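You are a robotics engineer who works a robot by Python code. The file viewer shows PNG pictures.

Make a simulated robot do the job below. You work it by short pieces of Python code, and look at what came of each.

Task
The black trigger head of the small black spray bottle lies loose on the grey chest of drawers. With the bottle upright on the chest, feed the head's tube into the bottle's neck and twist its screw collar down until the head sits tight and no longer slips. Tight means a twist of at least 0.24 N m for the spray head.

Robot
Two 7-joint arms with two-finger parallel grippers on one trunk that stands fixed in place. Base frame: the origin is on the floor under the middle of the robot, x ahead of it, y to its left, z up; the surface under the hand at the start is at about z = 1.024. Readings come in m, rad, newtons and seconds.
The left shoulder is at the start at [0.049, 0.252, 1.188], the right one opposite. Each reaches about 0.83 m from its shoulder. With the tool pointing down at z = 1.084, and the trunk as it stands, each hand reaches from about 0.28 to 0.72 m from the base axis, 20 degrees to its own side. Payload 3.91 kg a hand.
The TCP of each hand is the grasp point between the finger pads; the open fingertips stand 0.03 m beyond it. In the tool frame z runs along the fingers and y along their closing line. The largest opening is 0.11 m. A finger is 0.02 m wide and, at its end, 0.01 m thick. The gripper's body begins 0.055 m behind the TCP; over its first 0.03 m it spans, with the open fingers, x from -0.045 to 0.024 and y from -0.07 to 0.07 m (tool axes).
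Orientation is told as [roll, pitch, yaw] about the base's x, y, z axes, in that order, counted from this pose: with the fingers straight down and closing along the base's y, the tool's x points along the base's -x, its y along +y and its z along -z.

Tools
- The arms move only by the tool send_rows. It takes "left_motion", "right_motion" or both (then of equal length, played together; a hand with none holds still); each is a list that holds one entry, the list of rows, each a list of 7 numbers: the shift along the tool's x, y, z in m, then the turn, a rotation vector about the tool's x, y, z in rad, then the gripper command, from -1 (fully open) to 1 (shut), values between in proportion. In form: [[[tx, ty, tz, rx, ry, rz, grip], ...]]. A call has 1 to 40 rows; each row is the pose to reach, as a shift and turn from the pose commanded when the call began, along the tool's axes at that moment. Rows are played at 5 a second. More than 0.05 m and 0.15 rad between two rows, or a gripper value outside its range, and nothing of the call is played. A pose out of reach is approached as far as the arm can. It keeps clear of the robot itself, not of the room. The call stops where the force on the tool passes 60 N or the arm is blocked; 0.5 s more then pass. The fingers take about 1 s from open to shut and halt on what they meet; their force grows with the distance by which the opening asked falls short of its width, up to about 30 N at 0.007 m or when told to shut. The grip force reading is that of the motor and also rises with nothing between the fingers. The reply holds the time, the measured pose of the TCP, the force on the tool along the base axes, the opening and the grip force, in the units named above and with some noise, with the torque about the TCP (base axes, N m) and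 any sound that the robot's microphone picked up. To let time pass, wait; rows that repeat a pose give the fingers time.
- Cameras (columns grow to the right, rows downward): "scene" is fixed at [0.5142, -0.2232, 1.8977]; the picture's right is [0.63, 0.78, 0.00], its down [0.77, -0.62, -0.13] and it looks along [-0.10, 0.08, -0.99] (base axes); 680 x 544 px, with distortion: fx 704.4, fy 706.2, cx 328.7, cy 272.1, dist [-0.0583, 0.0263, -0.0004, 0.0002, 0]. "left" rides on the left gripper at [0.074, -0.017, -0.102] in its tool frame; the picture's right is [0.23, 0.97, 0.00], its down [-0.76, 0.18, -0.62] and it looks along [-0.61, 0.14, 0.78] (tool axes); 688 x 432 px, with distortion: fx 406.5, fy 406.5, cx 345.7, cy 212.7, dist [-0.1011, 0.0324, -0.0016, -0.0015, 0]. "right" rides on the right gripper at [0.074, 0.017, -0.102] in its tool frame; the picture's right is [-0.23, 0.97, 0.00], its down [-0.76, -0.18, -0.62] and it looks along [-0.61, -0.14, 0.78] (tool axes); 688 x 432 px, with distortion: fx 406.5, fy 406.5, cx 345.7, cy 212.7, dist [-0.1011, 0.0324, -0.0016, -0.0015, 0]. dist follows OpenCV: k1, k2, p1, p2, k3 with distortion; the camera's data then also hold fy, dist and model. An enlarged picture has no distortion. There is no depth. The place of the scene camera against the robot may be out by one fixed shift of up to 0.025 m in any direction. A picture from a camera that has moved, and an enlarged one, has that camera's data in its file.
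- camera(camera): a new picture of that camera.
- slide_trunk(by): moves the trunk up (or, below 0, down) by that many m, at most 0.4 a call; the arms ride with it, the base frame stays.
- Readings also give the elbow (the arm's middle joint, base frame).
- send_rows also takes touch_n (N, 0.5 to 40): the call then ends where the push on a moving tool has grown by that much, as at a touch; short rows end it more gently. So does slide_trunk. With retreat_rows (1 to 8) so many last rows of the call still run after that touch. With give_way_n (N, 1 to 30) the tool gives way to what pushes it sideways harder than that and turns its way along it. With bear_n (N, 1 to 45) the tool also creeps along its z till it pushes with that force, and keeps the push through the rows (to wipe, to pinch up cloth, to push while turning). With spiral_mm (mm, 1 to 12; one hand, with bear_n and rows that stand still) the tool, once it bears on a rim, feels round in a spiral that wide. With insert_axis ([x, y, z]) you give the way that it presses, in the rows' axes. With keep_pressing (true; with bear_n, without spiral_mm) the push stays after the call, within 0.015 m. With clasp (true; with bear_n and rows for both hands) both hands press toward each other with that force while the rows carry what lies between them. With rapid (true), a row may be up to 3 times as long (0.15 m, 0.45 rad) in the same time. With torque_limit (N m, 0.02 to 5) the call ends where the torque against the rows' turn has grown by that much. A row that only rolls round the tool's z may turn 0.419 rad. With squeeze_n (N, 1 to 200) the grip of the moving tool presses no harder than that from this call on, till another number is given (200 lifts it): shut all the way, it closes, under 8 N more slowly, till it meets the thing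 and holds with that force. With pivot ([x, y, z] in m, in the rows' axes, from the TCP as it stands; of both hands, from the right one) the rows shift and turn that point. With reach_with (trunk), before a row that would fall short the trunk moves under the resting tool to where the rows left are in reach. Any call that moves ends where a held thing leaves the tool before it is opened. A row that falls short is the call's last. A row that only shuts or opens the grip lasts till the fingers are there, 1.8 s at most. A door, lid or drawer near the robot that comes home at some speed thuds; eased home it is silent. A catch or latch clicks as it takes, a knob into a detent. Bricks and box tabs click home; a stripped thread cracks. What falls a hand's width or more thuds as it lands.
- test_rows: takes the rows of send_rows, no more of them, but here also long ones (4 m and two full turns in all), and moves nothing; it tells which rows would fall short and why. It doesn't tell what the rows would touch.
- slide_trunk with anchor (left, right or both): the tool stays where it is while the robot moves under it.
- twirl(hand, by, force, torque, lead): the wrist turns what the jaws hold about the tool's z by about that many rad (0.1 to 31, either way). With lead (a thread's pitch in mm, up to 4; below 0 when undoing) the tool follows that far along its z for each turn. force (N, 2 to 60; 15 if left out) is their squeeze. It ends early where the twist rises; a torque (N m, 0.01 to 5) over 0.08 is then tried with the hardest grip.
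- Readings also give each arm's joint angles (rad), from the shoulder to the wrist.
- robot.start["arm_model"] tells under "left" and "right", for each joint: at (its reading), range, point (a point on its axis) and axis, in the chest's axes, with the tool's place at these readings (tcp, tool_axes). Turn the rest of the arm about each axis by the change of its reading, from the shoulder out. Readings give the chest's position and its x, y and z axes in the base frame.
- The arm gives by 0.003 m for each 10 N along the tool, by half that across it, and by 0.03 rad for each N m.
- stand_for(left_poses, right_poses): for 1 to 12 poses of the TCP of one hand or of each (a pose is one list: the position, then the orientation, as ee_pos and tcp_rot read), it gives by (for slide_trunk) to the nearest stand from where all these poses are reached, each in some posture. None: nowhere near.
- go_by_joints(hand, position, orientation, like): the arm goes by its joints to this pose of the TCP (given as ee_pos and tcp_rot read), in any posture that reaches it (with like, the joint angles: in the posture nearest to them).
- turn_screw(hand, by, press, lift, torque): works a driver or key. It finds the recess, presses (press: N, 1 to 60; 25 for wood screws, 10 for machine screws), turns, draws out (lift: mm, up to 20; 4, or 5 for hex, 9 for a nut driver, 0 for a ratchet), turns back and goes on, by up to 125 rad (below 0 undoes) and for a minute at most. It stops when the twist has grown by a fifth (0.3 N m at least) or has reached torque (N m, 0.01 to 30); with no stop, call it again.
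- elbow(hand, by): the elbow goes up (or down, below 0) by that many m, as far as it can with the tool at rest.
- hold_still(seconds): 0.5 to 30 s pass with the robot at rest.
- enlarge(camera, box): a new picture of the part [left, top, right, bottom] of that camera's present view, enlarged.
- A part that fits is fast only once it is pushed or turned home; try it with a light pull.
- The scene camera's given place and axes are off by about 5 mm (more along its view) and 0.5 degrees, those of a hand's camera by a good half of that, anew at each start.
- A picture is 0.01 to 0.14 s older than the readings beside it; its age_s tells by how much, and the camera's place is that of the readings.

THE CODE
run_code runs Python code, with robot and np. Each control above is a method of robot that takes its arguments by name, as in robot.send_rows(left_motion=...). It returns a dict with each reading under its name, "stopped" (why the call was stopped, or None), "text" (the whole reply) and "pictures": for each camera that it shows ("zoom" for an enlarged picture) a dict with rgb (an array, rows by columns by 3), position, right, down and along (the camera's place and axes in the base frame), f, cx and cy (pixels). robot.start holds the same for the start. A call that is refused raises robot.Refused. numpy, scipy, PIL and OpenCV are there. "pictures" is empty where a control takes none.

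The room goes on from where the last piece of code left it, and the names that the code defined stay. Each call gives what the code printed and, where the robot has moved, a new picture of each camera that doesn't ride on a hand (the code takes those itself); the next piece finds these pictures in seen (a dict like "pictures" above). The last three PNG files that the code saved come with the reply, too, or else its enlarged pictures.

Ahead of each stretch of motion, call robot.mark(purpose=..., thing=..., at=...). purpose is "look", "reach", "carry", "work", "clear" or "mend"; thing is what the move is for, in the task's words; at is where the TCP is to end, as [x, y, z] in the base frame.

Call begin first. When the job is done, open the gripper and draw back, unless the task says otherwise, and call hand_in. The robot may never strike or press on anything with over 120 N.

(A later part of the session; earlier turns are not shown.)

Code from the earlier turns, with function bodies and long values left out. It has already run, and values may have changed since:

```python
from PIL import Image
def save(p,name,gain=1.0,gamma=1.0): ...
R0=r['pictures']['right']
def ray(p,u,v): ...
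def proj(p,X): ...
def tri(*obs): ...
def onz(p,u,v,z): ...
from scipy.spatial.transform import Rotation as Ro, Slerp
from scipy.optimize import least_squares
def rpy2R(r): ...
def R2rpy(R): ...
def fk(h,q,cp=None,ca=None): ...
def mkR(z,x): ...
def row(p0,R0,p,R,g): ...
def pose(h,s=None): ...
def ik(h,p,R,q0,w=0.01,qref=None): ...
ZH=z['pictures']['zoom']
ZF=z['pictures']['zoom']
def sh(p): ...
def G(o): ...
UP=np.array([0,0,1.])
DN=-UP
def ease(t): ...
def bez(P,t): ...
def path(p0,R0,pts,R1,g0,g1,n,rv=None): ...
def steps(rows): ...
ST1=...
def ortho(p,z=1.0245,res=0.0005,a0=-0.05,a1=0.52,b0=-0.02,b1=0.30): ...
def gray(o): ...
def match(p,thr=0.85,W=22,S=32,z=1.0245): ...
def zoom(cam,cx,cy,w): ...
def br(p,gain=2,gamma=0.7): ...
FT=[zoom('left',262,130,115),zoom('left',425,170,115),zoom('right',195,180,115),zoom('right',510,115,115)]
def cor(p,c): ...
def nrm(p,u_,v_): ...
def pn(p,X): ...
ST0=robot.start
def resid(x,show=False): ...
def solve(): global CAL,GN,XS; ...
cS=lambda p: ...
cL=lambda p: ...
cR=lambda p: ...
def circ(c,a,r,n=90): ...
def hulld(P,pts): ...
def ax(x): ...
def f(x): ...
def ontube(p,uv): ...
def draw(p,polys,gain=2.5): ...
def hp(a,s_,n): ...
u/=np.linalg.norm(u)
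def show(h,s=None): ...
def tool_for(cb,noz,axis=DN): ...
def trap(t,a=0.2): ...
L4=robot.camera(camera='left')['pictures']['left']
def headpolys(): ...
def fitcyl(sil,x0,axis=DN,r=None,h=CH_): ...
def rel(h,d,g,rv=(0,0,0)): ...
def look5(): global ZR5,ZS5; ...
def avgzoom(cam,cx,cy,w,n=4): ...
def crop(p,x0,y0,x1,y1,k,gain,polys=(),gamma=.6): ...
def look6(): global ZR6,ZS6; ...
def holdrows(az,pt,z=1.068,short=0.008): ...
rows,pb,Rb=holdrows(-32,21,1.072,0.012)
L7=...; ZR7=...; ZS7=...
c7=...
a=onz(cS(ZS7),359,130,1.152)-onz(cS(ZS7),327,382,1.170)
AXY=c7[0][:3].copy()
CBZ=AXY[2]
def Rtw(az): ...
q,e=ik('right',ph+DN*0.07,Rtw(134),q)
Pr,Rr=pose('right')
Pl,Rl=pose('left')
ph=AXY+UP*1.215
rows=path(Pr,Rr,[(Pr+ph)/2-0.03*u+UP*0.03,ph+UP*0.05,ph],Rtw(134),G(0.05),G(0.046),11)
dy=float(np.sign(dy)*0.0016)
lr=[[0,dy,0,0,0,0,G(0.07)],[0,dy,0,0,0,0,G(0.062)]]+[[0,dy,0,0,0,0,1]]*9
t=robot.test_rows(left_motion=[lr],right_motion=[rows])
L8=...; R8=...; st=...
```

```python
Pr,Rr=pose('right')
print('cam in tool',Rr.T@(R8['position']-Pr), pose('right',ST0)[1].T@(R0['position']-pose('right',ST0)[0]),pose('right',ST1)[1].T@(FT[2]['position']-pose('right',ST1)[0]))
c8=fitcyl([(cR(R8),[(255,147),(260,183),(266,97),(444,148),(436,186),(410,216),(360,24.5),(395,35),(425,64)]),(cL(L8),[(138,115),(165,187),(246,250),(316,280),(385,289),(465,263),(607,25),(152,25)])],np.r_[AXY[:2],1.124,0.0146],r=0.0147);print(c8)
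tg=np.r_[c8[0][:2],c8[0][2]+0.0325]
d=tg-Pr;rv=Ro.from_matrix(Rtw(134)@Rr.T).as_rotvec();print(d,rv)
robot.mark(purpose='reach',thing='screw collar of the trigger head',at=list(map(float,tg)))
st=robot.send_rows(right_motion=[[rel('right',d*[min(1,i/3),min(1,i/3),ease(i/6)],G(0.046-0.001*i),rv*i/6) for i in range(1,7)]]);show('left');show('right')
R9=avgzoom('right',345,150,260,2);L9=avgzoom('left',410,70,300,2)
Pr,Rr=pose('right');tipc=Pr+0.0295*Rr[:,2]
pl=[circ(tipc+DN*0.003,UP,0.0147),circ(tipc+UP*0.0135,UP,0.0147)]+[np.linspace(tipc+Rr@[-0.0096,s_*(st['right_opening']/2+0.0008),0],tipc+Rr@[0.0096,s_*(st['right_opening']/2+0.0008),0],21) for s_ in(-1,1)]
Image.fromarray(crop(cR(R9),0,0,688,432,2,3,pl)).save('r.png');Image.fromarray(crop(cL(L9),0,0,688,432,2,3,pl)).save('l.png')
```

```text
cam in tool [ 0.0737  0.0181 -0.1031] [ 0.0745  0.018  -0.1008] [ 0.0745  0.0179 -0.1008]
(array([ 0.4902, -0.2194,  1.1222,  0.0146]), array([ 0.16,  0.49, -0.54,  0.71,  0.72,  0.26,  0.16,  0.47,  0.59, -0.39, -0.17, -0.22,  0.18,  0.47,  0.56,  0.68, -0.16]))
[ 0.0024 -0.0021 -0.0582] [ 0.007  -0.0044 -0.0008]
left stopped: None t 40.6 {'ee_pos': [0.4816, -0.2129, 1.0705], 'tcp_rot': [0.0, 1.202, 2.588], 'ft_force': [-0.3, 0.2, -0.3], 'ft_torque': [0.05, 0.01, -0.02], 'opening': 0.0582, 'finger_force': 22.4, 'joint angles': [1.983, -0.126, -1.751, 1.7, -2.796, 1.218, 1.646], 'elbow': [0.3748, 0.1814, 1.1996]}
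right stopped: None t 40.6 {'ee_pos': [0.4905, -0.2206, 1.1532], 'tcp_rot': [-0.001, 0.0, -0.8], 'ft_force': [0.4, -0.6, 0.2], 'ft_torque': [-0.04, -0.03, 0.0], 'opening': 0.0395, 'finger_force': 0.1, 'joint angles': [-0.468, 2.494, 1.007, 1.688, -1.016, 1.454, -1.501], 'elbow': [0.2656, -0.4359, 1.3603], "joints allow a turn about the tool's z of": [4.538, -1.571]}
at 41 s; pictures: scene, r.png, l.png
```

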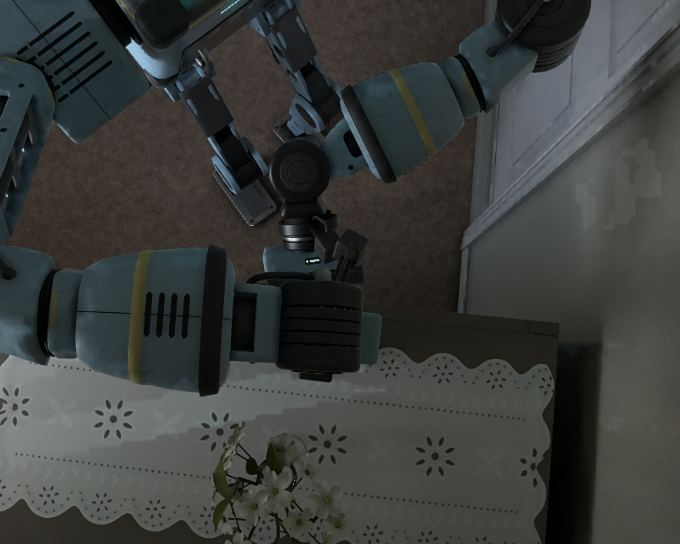

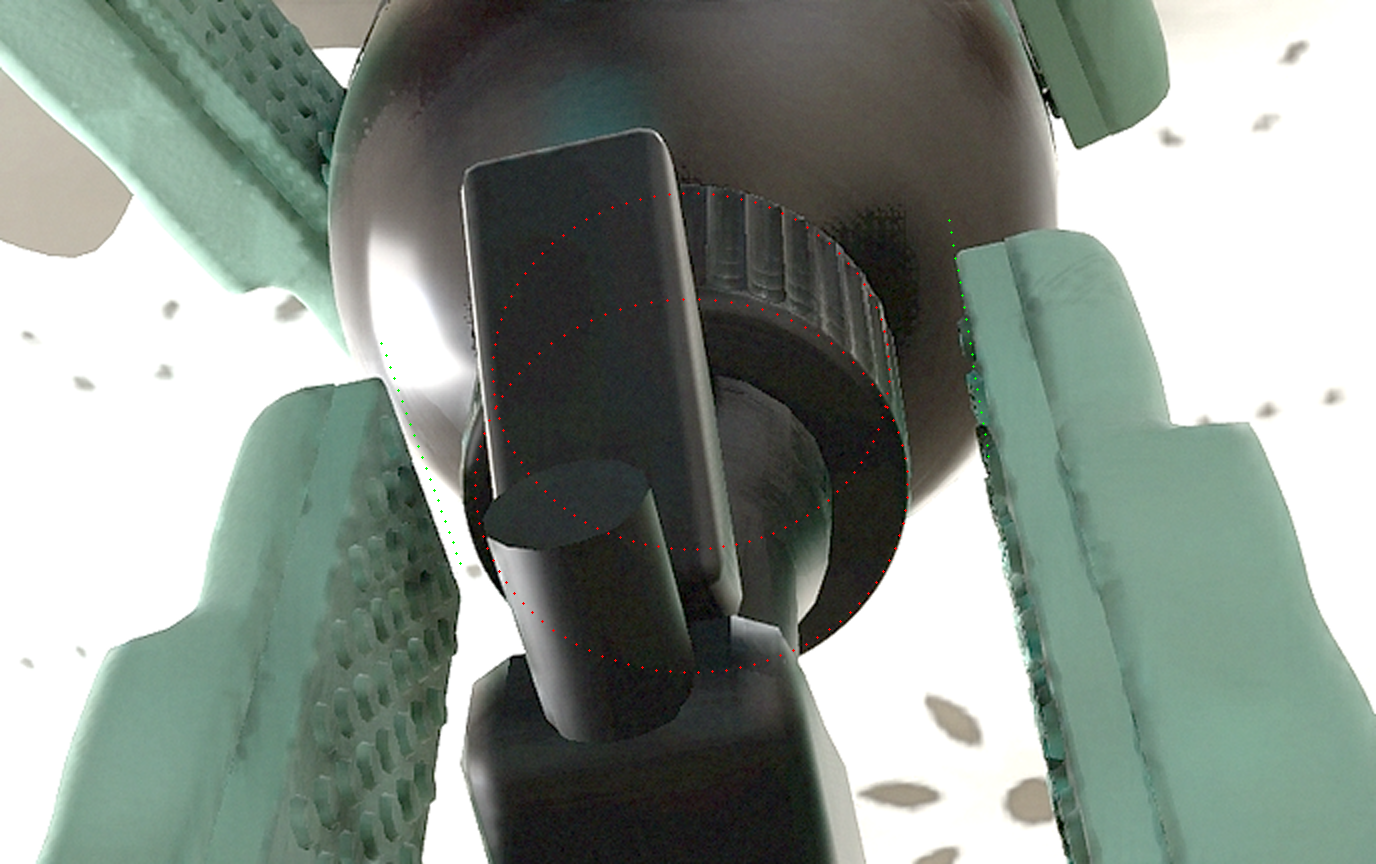

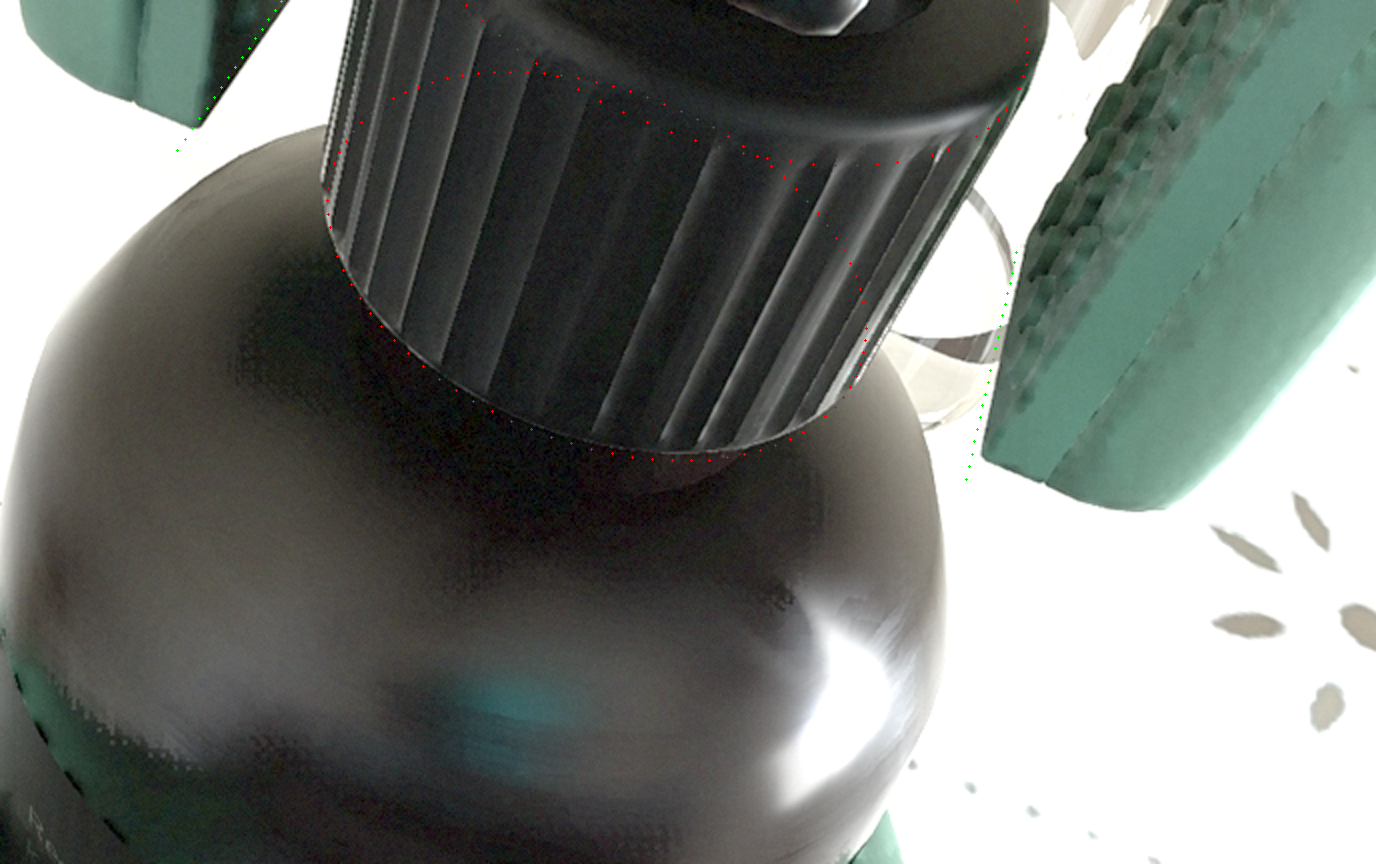

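```python
def intool(p,h='right'):
    ref=cR(FT[2]);P_,R_=pose('right',ST1);q=dict(p)
    q['position']=R_.T@(ref['position']-P_)
    for k in('right','down','along'): q[k]=R_.T@ref[k]
    return q
def leftintool(p,obs,o):
    P_,R_=pose('right');c=cL(p);q=dict(c);q['position']=R_.T@(c['position']-P_)
    for k in('right','down','along'): q[k]=R_.T@c[k]
    p0=q['position'].copy()
    def f(d):
        q['position']=p0+d
        return np.r_[np.concatenate([proj(q,np.array([sx*0.0096,sy*(o/2+0.0008),0.0291]))[0]-uv for sx,sy,uv in obs]),d*1000]
    s=least_squares(f,np.zeros(3),x_scale=1e-3);f(s.x);print('left cam shift',s.x,s.fun.round(1));return q
o=st['right_opening'];TR=intool(R9)
print([proj(TR,np.array([sx*0.0096,sy*(o/2+0.0008),0.0291]))[0]*2 for sx,sy in((1,-1),(-1,-1),(1,1))])
TL=leftintool(L9,[(1,1,(100,64)),(1,-1,(491,229))],o)
print(fitcyl([(TR,[(230,243),(236,205),(240,280),(455,243),(437,298),(402,325),(350,92),(392,104),(430,136)]),(TL,[(161,92),(183,152),(245,202),(300,221),(350,227),(425,195),(524,12),(174,15)])],[0,0,0.032,0.0146],axis=UP,h=0.0168))
```

```text
[array([382.2491, 374.4346]), array([461.776 , 593.8698]), array([955.8649, 251.1794])]
left cam shift [ 0.0015  0.0005 -0.    ] [-0.6  0.7  0.5 -0.6  1.5  0.5 -0. ]
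(array([0.004 , 0.0004, 0.0301, 0.0146]), array([ 0.25,  0.14,  0.02, -0.07,  0.11, -0.13, -0.09, -0.25, -0.18,  0.05,  0.09,  0.09, -0.07,  0.  , -0.16, -0.14,  0.31]))
at 41 s; pictures: none, as the robot has not moved
```

```python
st=robot.send_rows(right_motion=[[[0.0022,0.0002,-0.0005,0,0,0,G(0.037)],[0.0038,0.0004,-0.001,0,0,0,G(0.034)]]]);show('right')
def look9(c=(0,0,0.031)):
    global R9,L9,TR
    R9=avgzoom('right',345,150,260,2);L9=avgzoom('left',410,70,300,2);TR=intool(R9);c=np.array(c)
    Image.fromarray(crop(TR,0,0,688,432,2,3,[circ(c,UP,0.0146),circ(c-UP*0.0168,UP,0.0146)])).save('r.png');Image.fromarray(crop(L9,0,0,688,432,2,3)).save('l.png')
look9()
```

```text
right stopped: None t 41.3 {'ee_pos': [0.4898, -0.2156, 1.1549], 'tcp_rot': [0.009, 0.002, -0.801], 'ft_force': [0.1, 0.2, 0.3], 'ft_torque': [-0.01, 0.01, -0.01], 'opening': 0.0338, 'finger_force': 0.1, 'joint angles': [-0.464, 2.496, 1.012, 1.698, -1.012, 1.445, -1.489], 'elbow': [0.2665, -0.4348, 1.3666], "joints allow a turn about the tool's z of": [4.538, -1.571]}
at 41 s; pictures: scene, r.png, l.png
```

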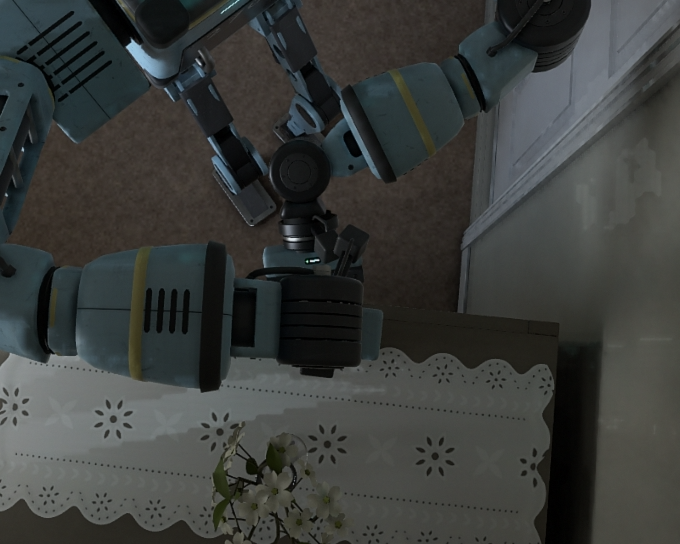

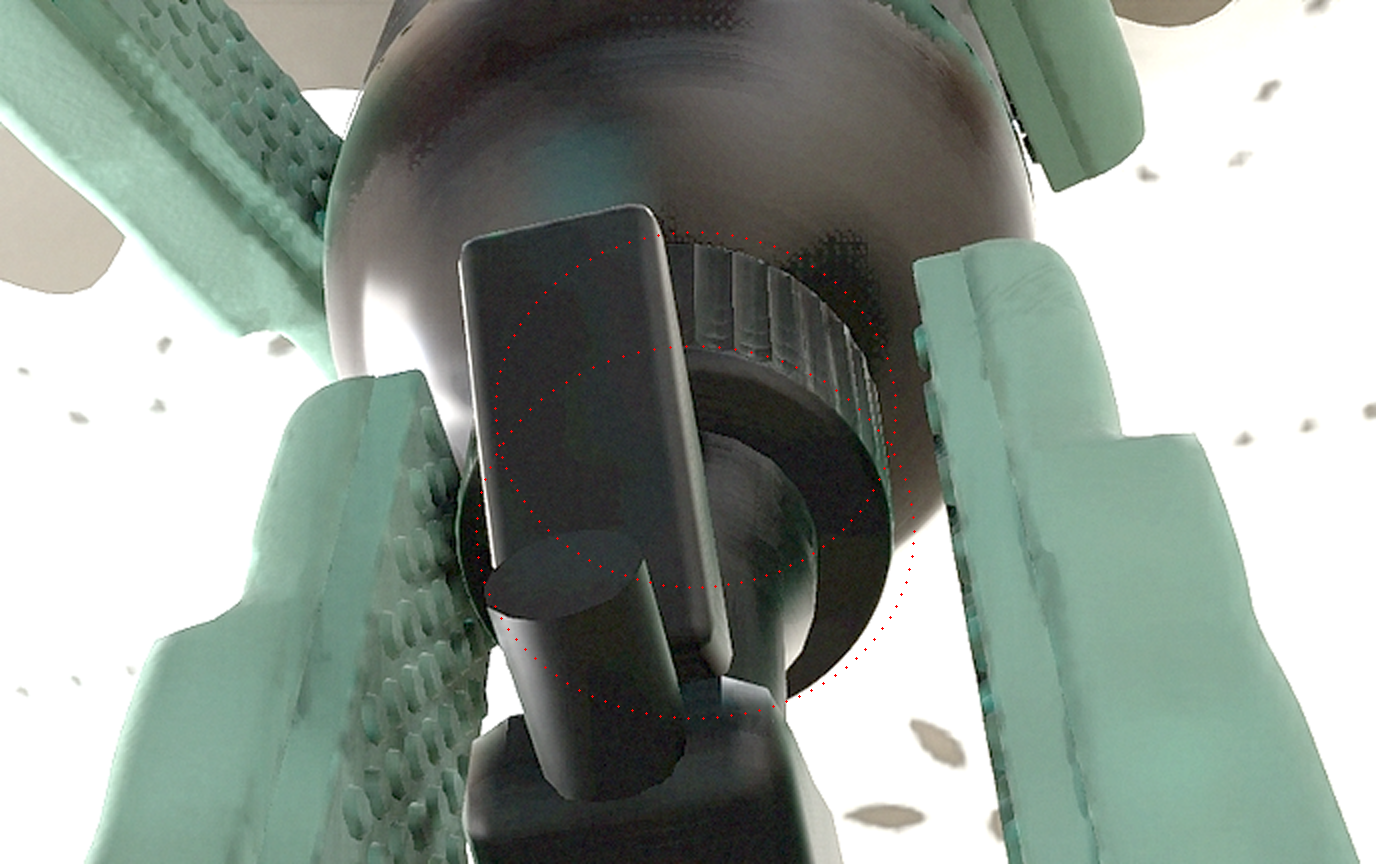

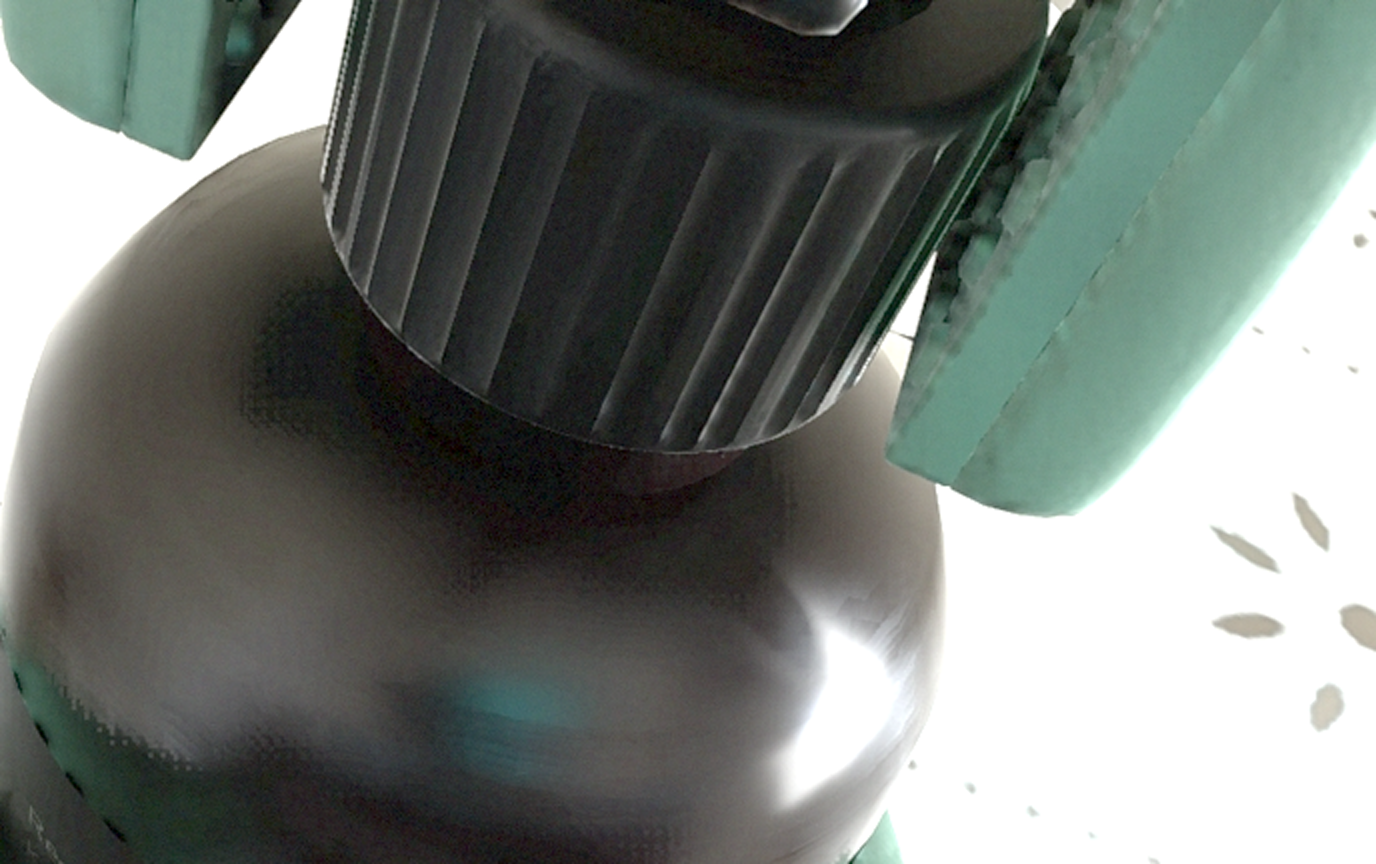

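```python
o=st['right_opening']
TL=leftintool(L9,[(1,1,(95,80)),(1,-1,(443,230))],o)
c9=fitcyl([(TR,[(228,270),(234,232),(240,308),(446,266),(432,315),(397,347),(345,121),(385,131),(422,161)]),(TL,[(161,92),(183,152),(245,202),(300,221),(350,227),(425,195),(524,12),(174,15)])],[0,0,0.032,0.0146],axis=UP,h=0.0168);print(c9)
dx,dy=np.clip(c9[0][:2]*0.7,-0.001,0.001)
robot.mark(purpose='reach',thing='screw collar of the trigger head',at=list(map(float,pose('right')[0])))
st=robot.send_rows(right_motion=[[[float(dx),float(dy),0,0,0,0,1]]*3]);show('right');show('left')
look9((0,0,c9[0][2]))
```

```text
left cam shift [ 0.0016  0.0018 -0.0007] [-0.6  0.3  0.4 -0.3  1.6  1.8 -0.7]
(array([-0.0004, -0.0014,  0.0313,  0.0146]), array([ 0.16,  0.  , -0.06, -0.11, -0.08,  0.01, -0.17, -0.15, -0.11,  0.01,  0.13,  0.11, -0.07, -0.01, -0.04,  0.  ,  0.34]))
right stopped: None t 42.0 {'ee_pos': [0.4887, -0.2166, 1.155], 'tcp_rot': [0.009, 0.002, -0.801], 'ft_force': [-0.4, 0.0, 0.4], 'mean force': [-0.21, 0.09, -0.11], 'ft_torque': [0.01, 0.04, 0.0], 'opening': 0.0277, 'finger_force': 30.2, 'joint angles': [-0.463, 2.492, 1.011, 1.702, -1.012, 1.445, -1.489], 'elbow': [0.266, -0.4316, 1.3658], "joints allow a turn about the tool's z of": [4.538, -1.571]}
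left stopped: None t 42.0 {'ee_pos': [0.4817, -0.2128, 1.0705], 'tcp_rot': [0.005, 1.203, 2.591], 'ft_force': [0.3, -0.2, 0.7], 'mean force': [0.7, 0.35, 0.3], 'ft_torque': [0.04, -0.01, 0.02], 'opening': 0.0582, 'finger_force': 23.0, 'joint angles': [1.983, -0.126, -1.751, 1.698, -2.796, 1.218, 1.646], 'elbow': [0.3748, 0.1814, 1.1996]}
at 42 s; pictures: scene, r.png, l.png
```

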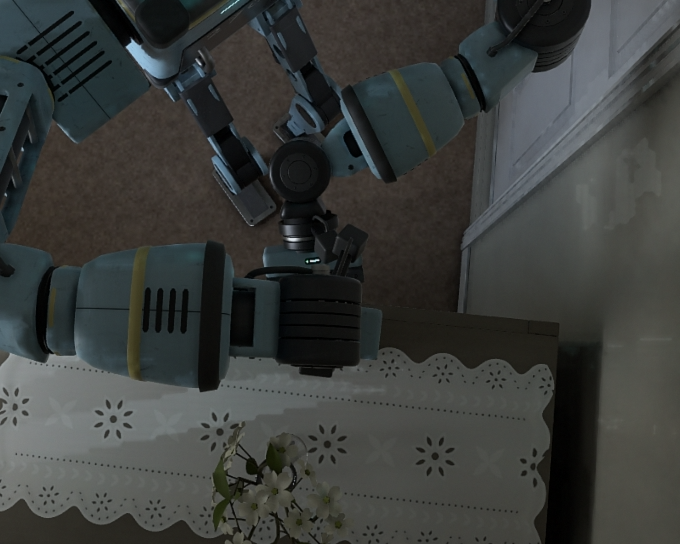

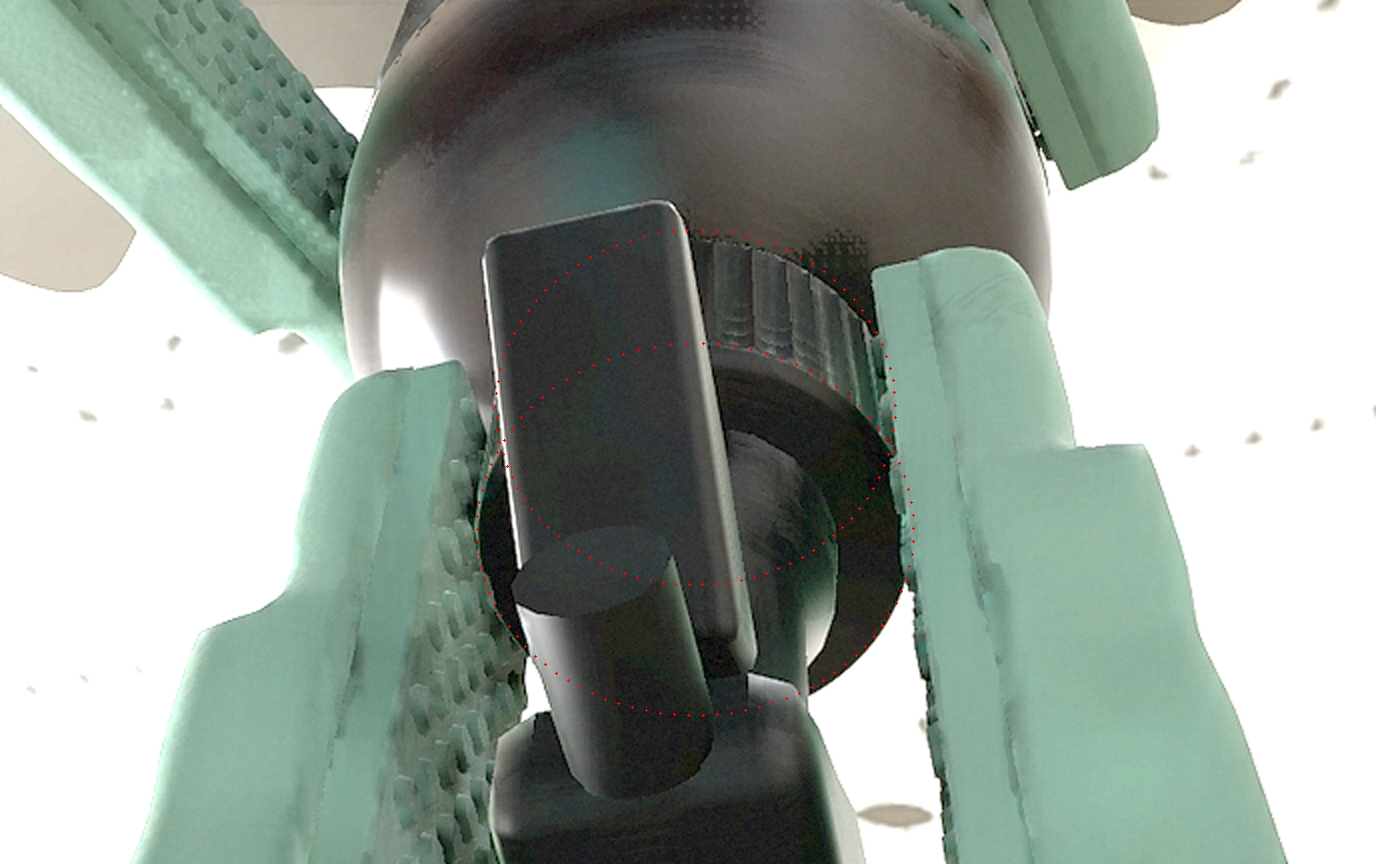

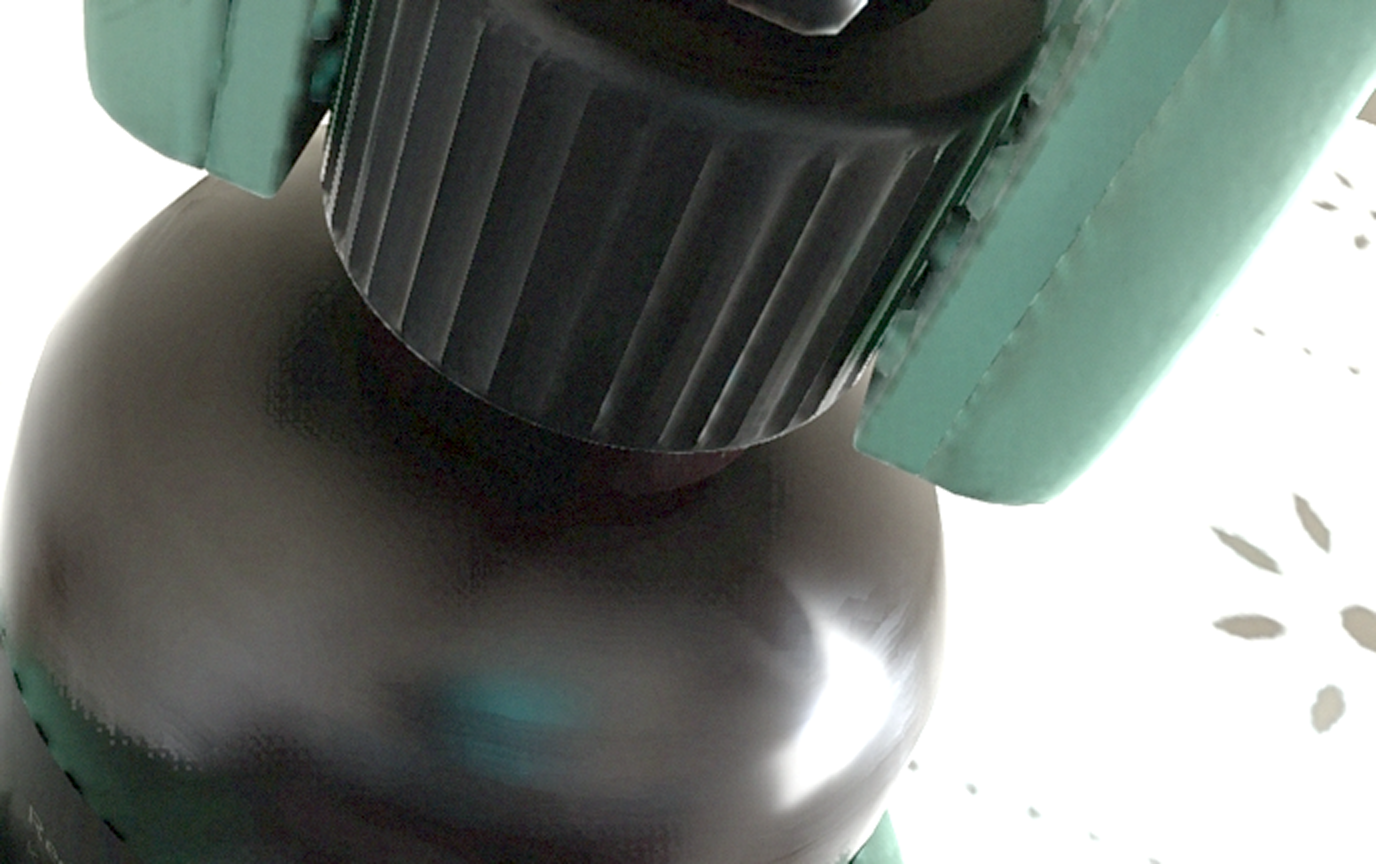

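```python
LB0=avgzoom('left',340,240,200,2);L90=L9;R90=R9;STT0=st
robot.mark(purpose='work',thing='screw collar of the trigger head',at=list(map(float,pose('right')[0]+DN*0.002)))
rows=[[0,0,0,0,0,0.13*i,1] for i in range(1,21)]
st=robot.send_rows(right_motion=[rows],bear_n=5,torque_limit=0.13);show('right');show('left');print([l for l in st['text'].split('\n') if not l.startswith(('left','right','chest'))])
def look10():
    global R9,L9,LB
    R9=avgzoom('right',345,150,260,2);L9=avgzoom('left',410,70,300,2);LB=avgzoom('left',340,240,200,2)
    Image.fromarray(np.vstack([np.hstack([br(a,3,.6),br(b,3,.6)]) for a,b in((R90,R9),(L90,L9),(LB0,LB))])).save('o.png')
look10()
```

```text
right stopped: None t 46.4 {'ee_pos': [0.4893, -0.2181, 1.1541], 'tcp_rot': [0.0, 0.011, 2.883], 'ft_force': [0.0, -1.7, 5.4], 'ft_torque': [-0.14, -0.1, 0.05], 'opening': 0.0277, 'finger_force': 30.1, 'joint angles': [-0.326, 2.581, 0.796, 1.707, -0.883, 1.318, 1.03], 'elbow': [0.2526, -0.4119, 1.3975], "joints allow a turn about the tool's z of": [1.92, -4.189]}
left stopped: None t 46.4 {'ee_pos': [0.4813, -0.2126, 1.0704], 'tcp_rot': [0.0, 1.204, 2.586], 'ft_force': [-0.1, 2.3, 0.3], 'ft_torque': [0.0, -0.08, -0.03], 'opening': 0.0582, 'finger_force': 22.3, 'joint angles': [1.983, -0.124, -1.752, 1.7, -2.798, 1.218, 1.646], 'elbow': [0.3748, 0.1814, 1.1996]}
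['clock: 46.4', 'trunk travel left (down, up): [-0.447, 0.068]']
at 46 s; pictures: scene, o.png
```

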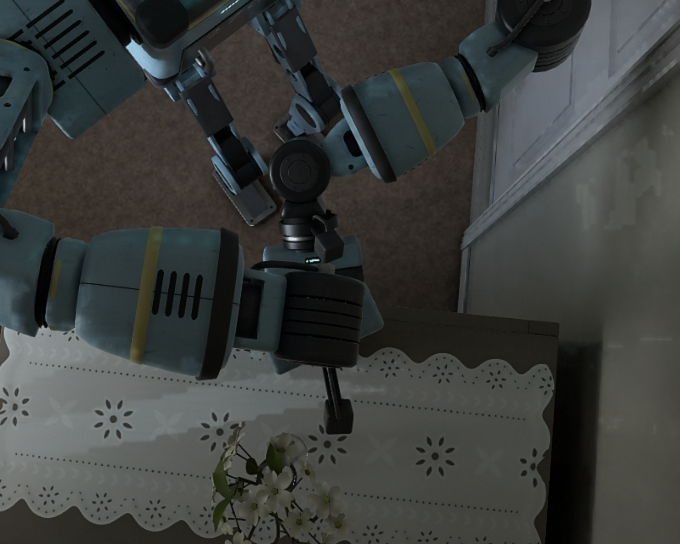

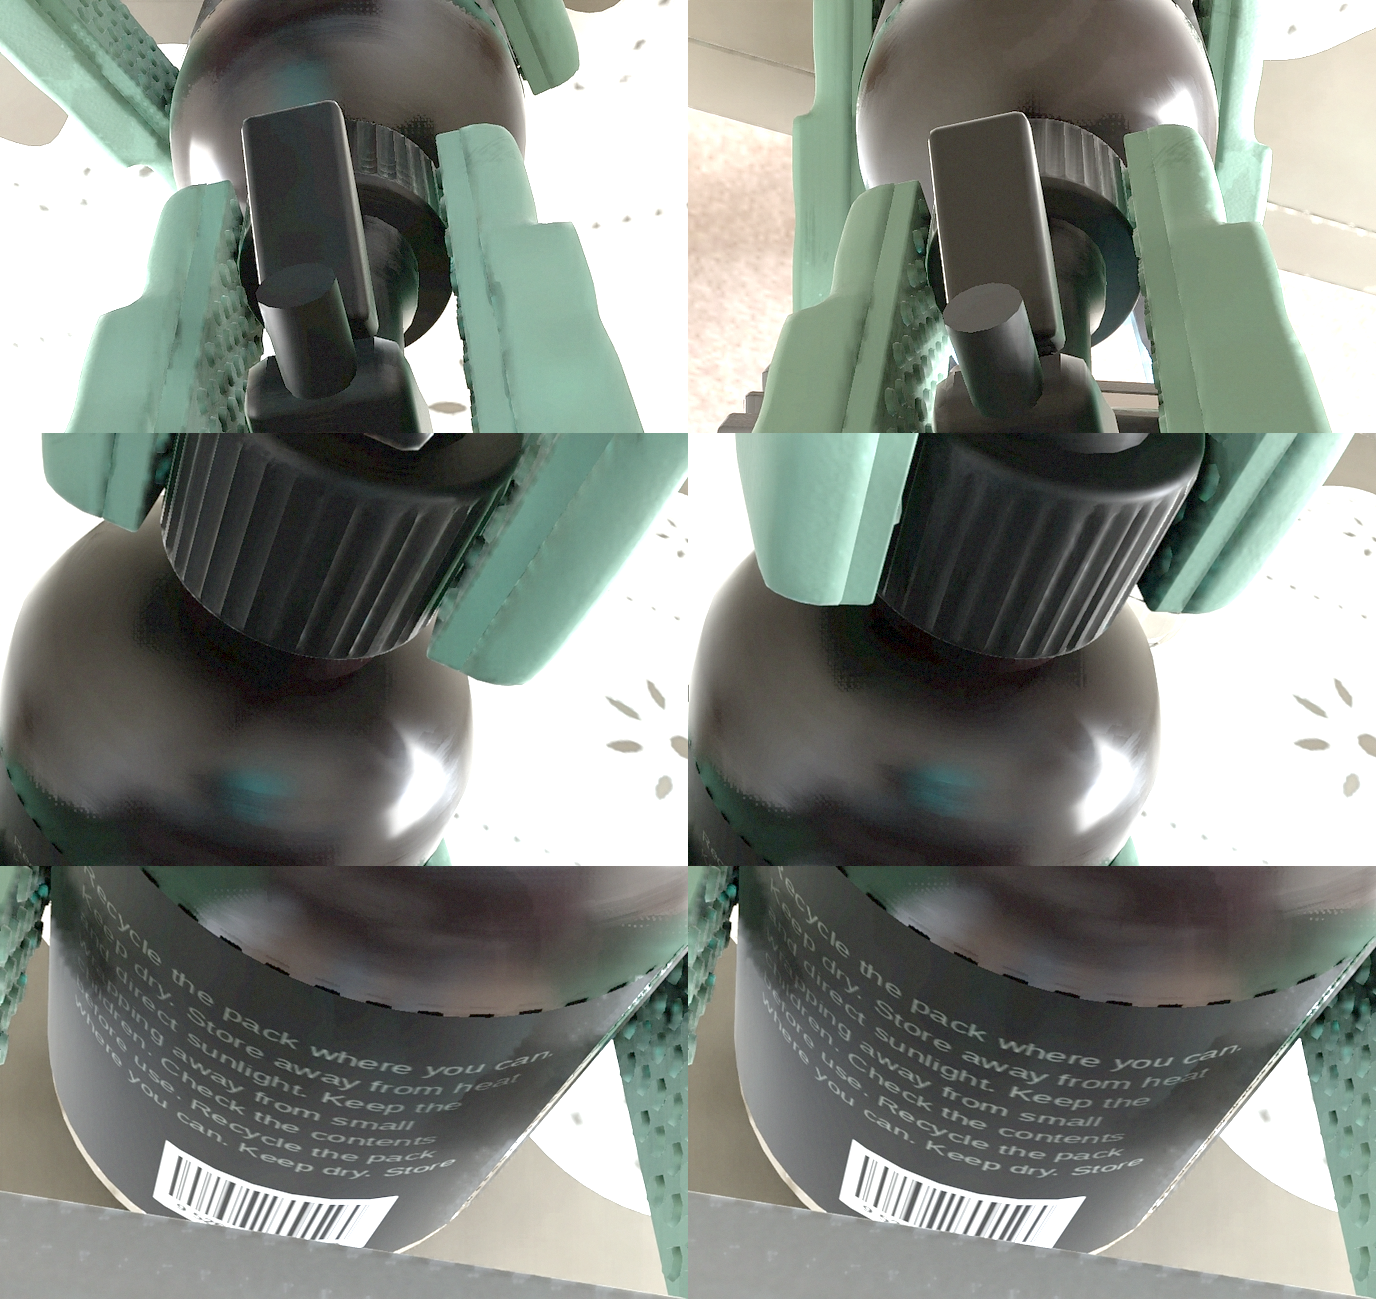

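```python
rows=[[0,0,0,0,0,0.13*i,1] for i in range(1,15)]
print(robot.test_rows(right_motion=[rows])['text'])
robot.mark(purpose='work',thing='screw collar of the trigger head',at=list(map(float,pose('right')[0]+DN*0.001)))
st=robot.send_rows(right_motion=[rows],bear_n=5,torque_limit=0.13);show('right');show('left');print([l for l in st['text'].split('\n') if not l.startswith(('left','right','chest'))])
look10()
```

```text
every row is in reach
right stopped: None t 49.6 {'ee_pos': [0.4902, -0.218, 1.1534], 'tcp_rot': [-0.014, -0.007, 1.061], 'ft_force': [1.2, -2.8, 3.9], 'ft_torque': [-0.19, -0.36, 0.04], 'opening': 0.0277, 'finger_force': 29.7, 'joint angles': [-0.33, 2.58, 0.799, 1.709, -0.888, 1.314, 2.85], 'elbow': [0.2538, -0.4107, 1.3988], "joints allow a turn about the tool's z of": [0.0, -6.109]}
left stopped: None t 49.6 {'ee_pos': [0.4812, -0.2125, 1.0706], 'tcp_rot': [0.013, 1.197, 2.597], 'ft_force': [-0.4, 1.4, 0.9], 'ft_torque': [-0.02, 0.2, -0.05], 'opening': 0.0582, 'finger_force': 22.9, 'joint angles': [1.983, -0.124, -1.749, 1.702, -2.791, 1.215, 1.644], 'elbow': [0.3737, 0.182, 1.1951]}
['clock: 49.6', 'trunk travel left (down, up): [-0.447, 0.068]']
at 50 s; pictures: scene, o.png
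```

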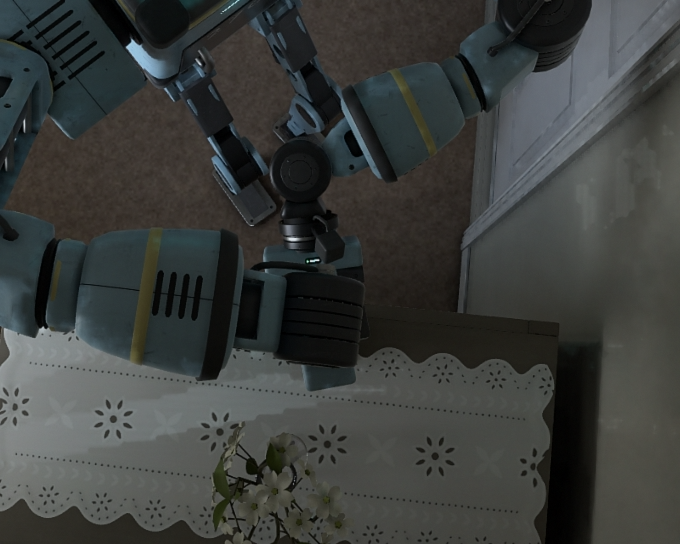

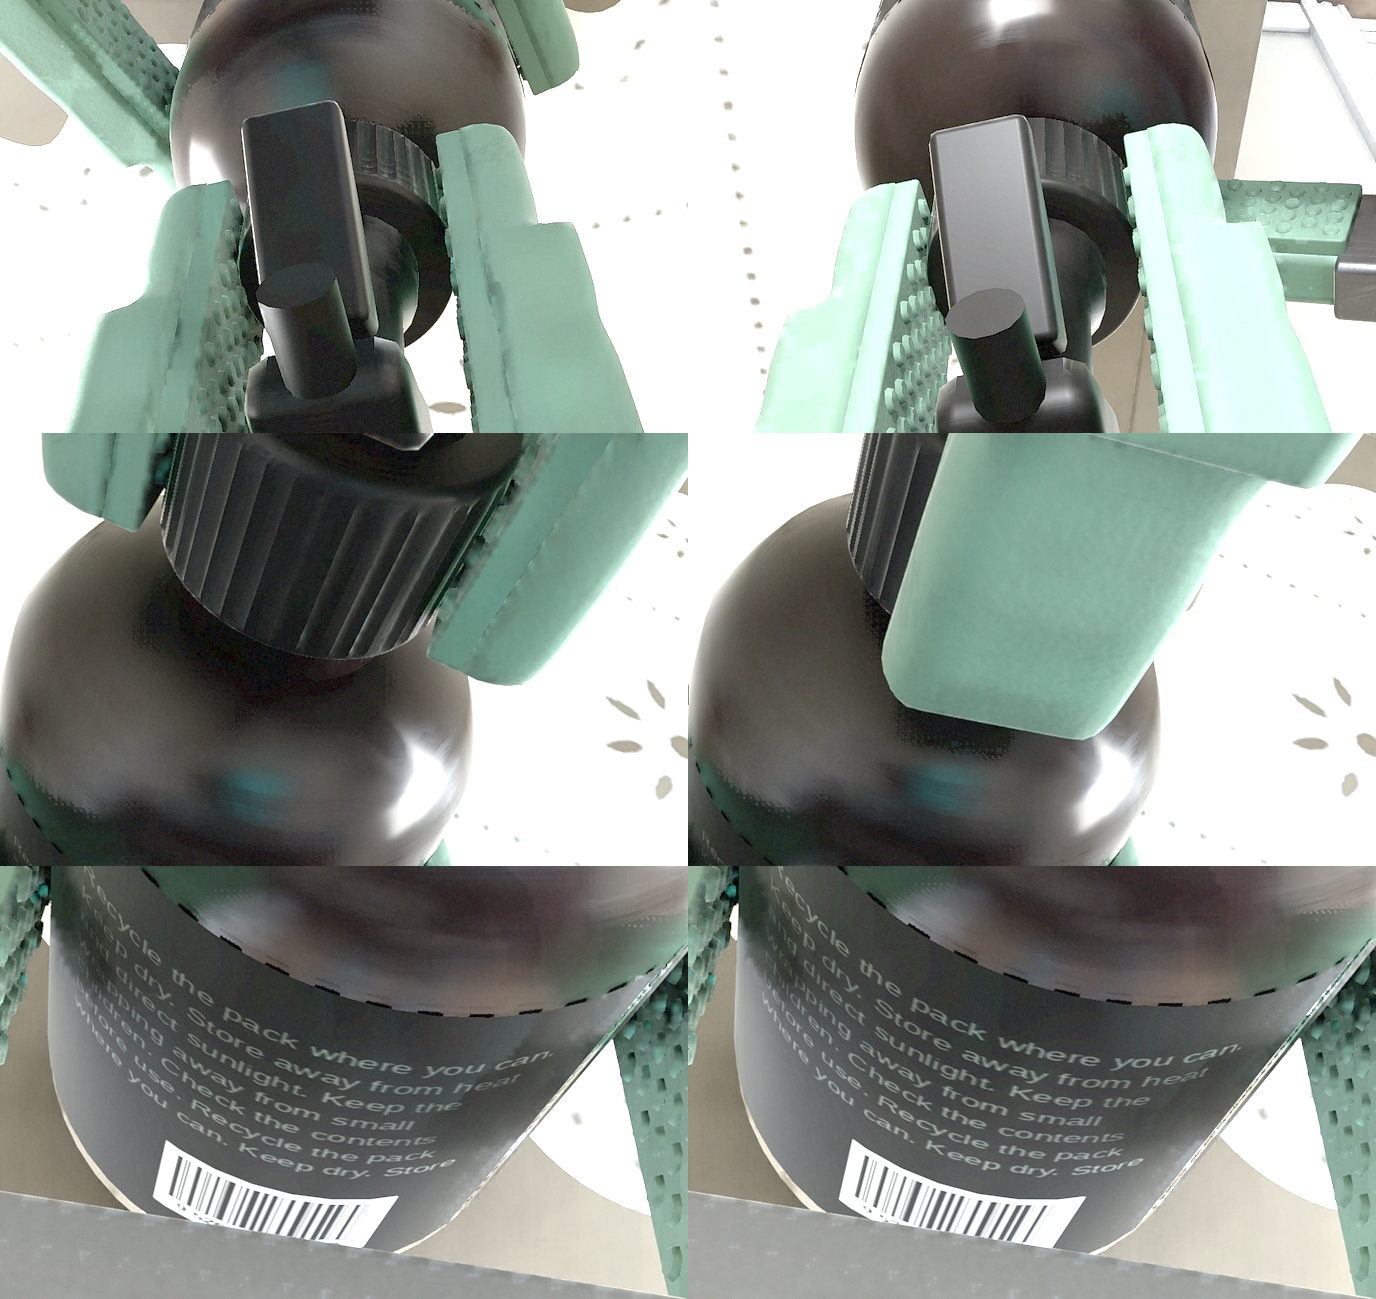

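```python
def backrows(A,n=19):
    rows=[[0,0,0,0,0,0,G(0.05)]]
    for i in range(1,n+1):
        a=A*trap(i/n,0.2)
        rows.append([0,0,0,0,0,-a,G(0.072) if A-a>0.25 else G(0.046)])
    return rows
rows=backrows(6.0);t=robot.test_rows(right_motion=[rows]);print(t['text'],steps(rows),[round(r[5],2) for r in rows])
if 'every row' in t['text']:
    robot.mark(purpose='reach',thing='screw collar of the trigger head',at=list(map(float,pose('right')[0])))
    st=robot.send_rows(right_motion=[rows]);show('right');show('left');look9()
```

```text
every row is in reach (np.float64(0.0), np.float64(0.3947368421052638)) [0, -0.05, -0.21, -0.47, -0.83, -1.22, -1.62, -2.01, -2.41, -2.8, -3.2, -3.59, -3.99, -4.38, -4.78, -5.17, -5.53, -5.79, -5.95, -6.0]
right stopped: None t 54.7 {'ee_pos': [0.4875, -0.2167, 1.1511], 'tcp_rot': [0.0, -0.006, 0.777], 'ft_force': [0.0, 0.1, -0.9], 'ft_torque': [0.0, -0.02, 0.01], 'opening': 0.0459, 'finger_force': 0.0, 'joint angles': [-0.799, 2.405, 1.475, 1.707, -1.253, 1.7, -2.941], 'elbow': [0.2931, -0.453, 1.2908], "joints allow a turn about the tool's z of": [6.109, 0.0]}
left stopped: None t 54.7 {'ee_pos': [0.4816, -0.213, 1.0706], 'tcp_rot': [0.002, 1.205, 2.586], 'ft_force': [0.0, -0.6, 0.4], 'ft_torque': [-0.02, -0.06, 0.02], 'opening': 0.0582, 'finger_force': 22.4, 'joint angles': [1.983, -0.126, -1.751, 1.698, -2.8, 1.218, 1.646], 'elbow': [0.3752, 0.1816, 1.1992]}
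at 55 s; pictures: scene, r.png, l.png
```

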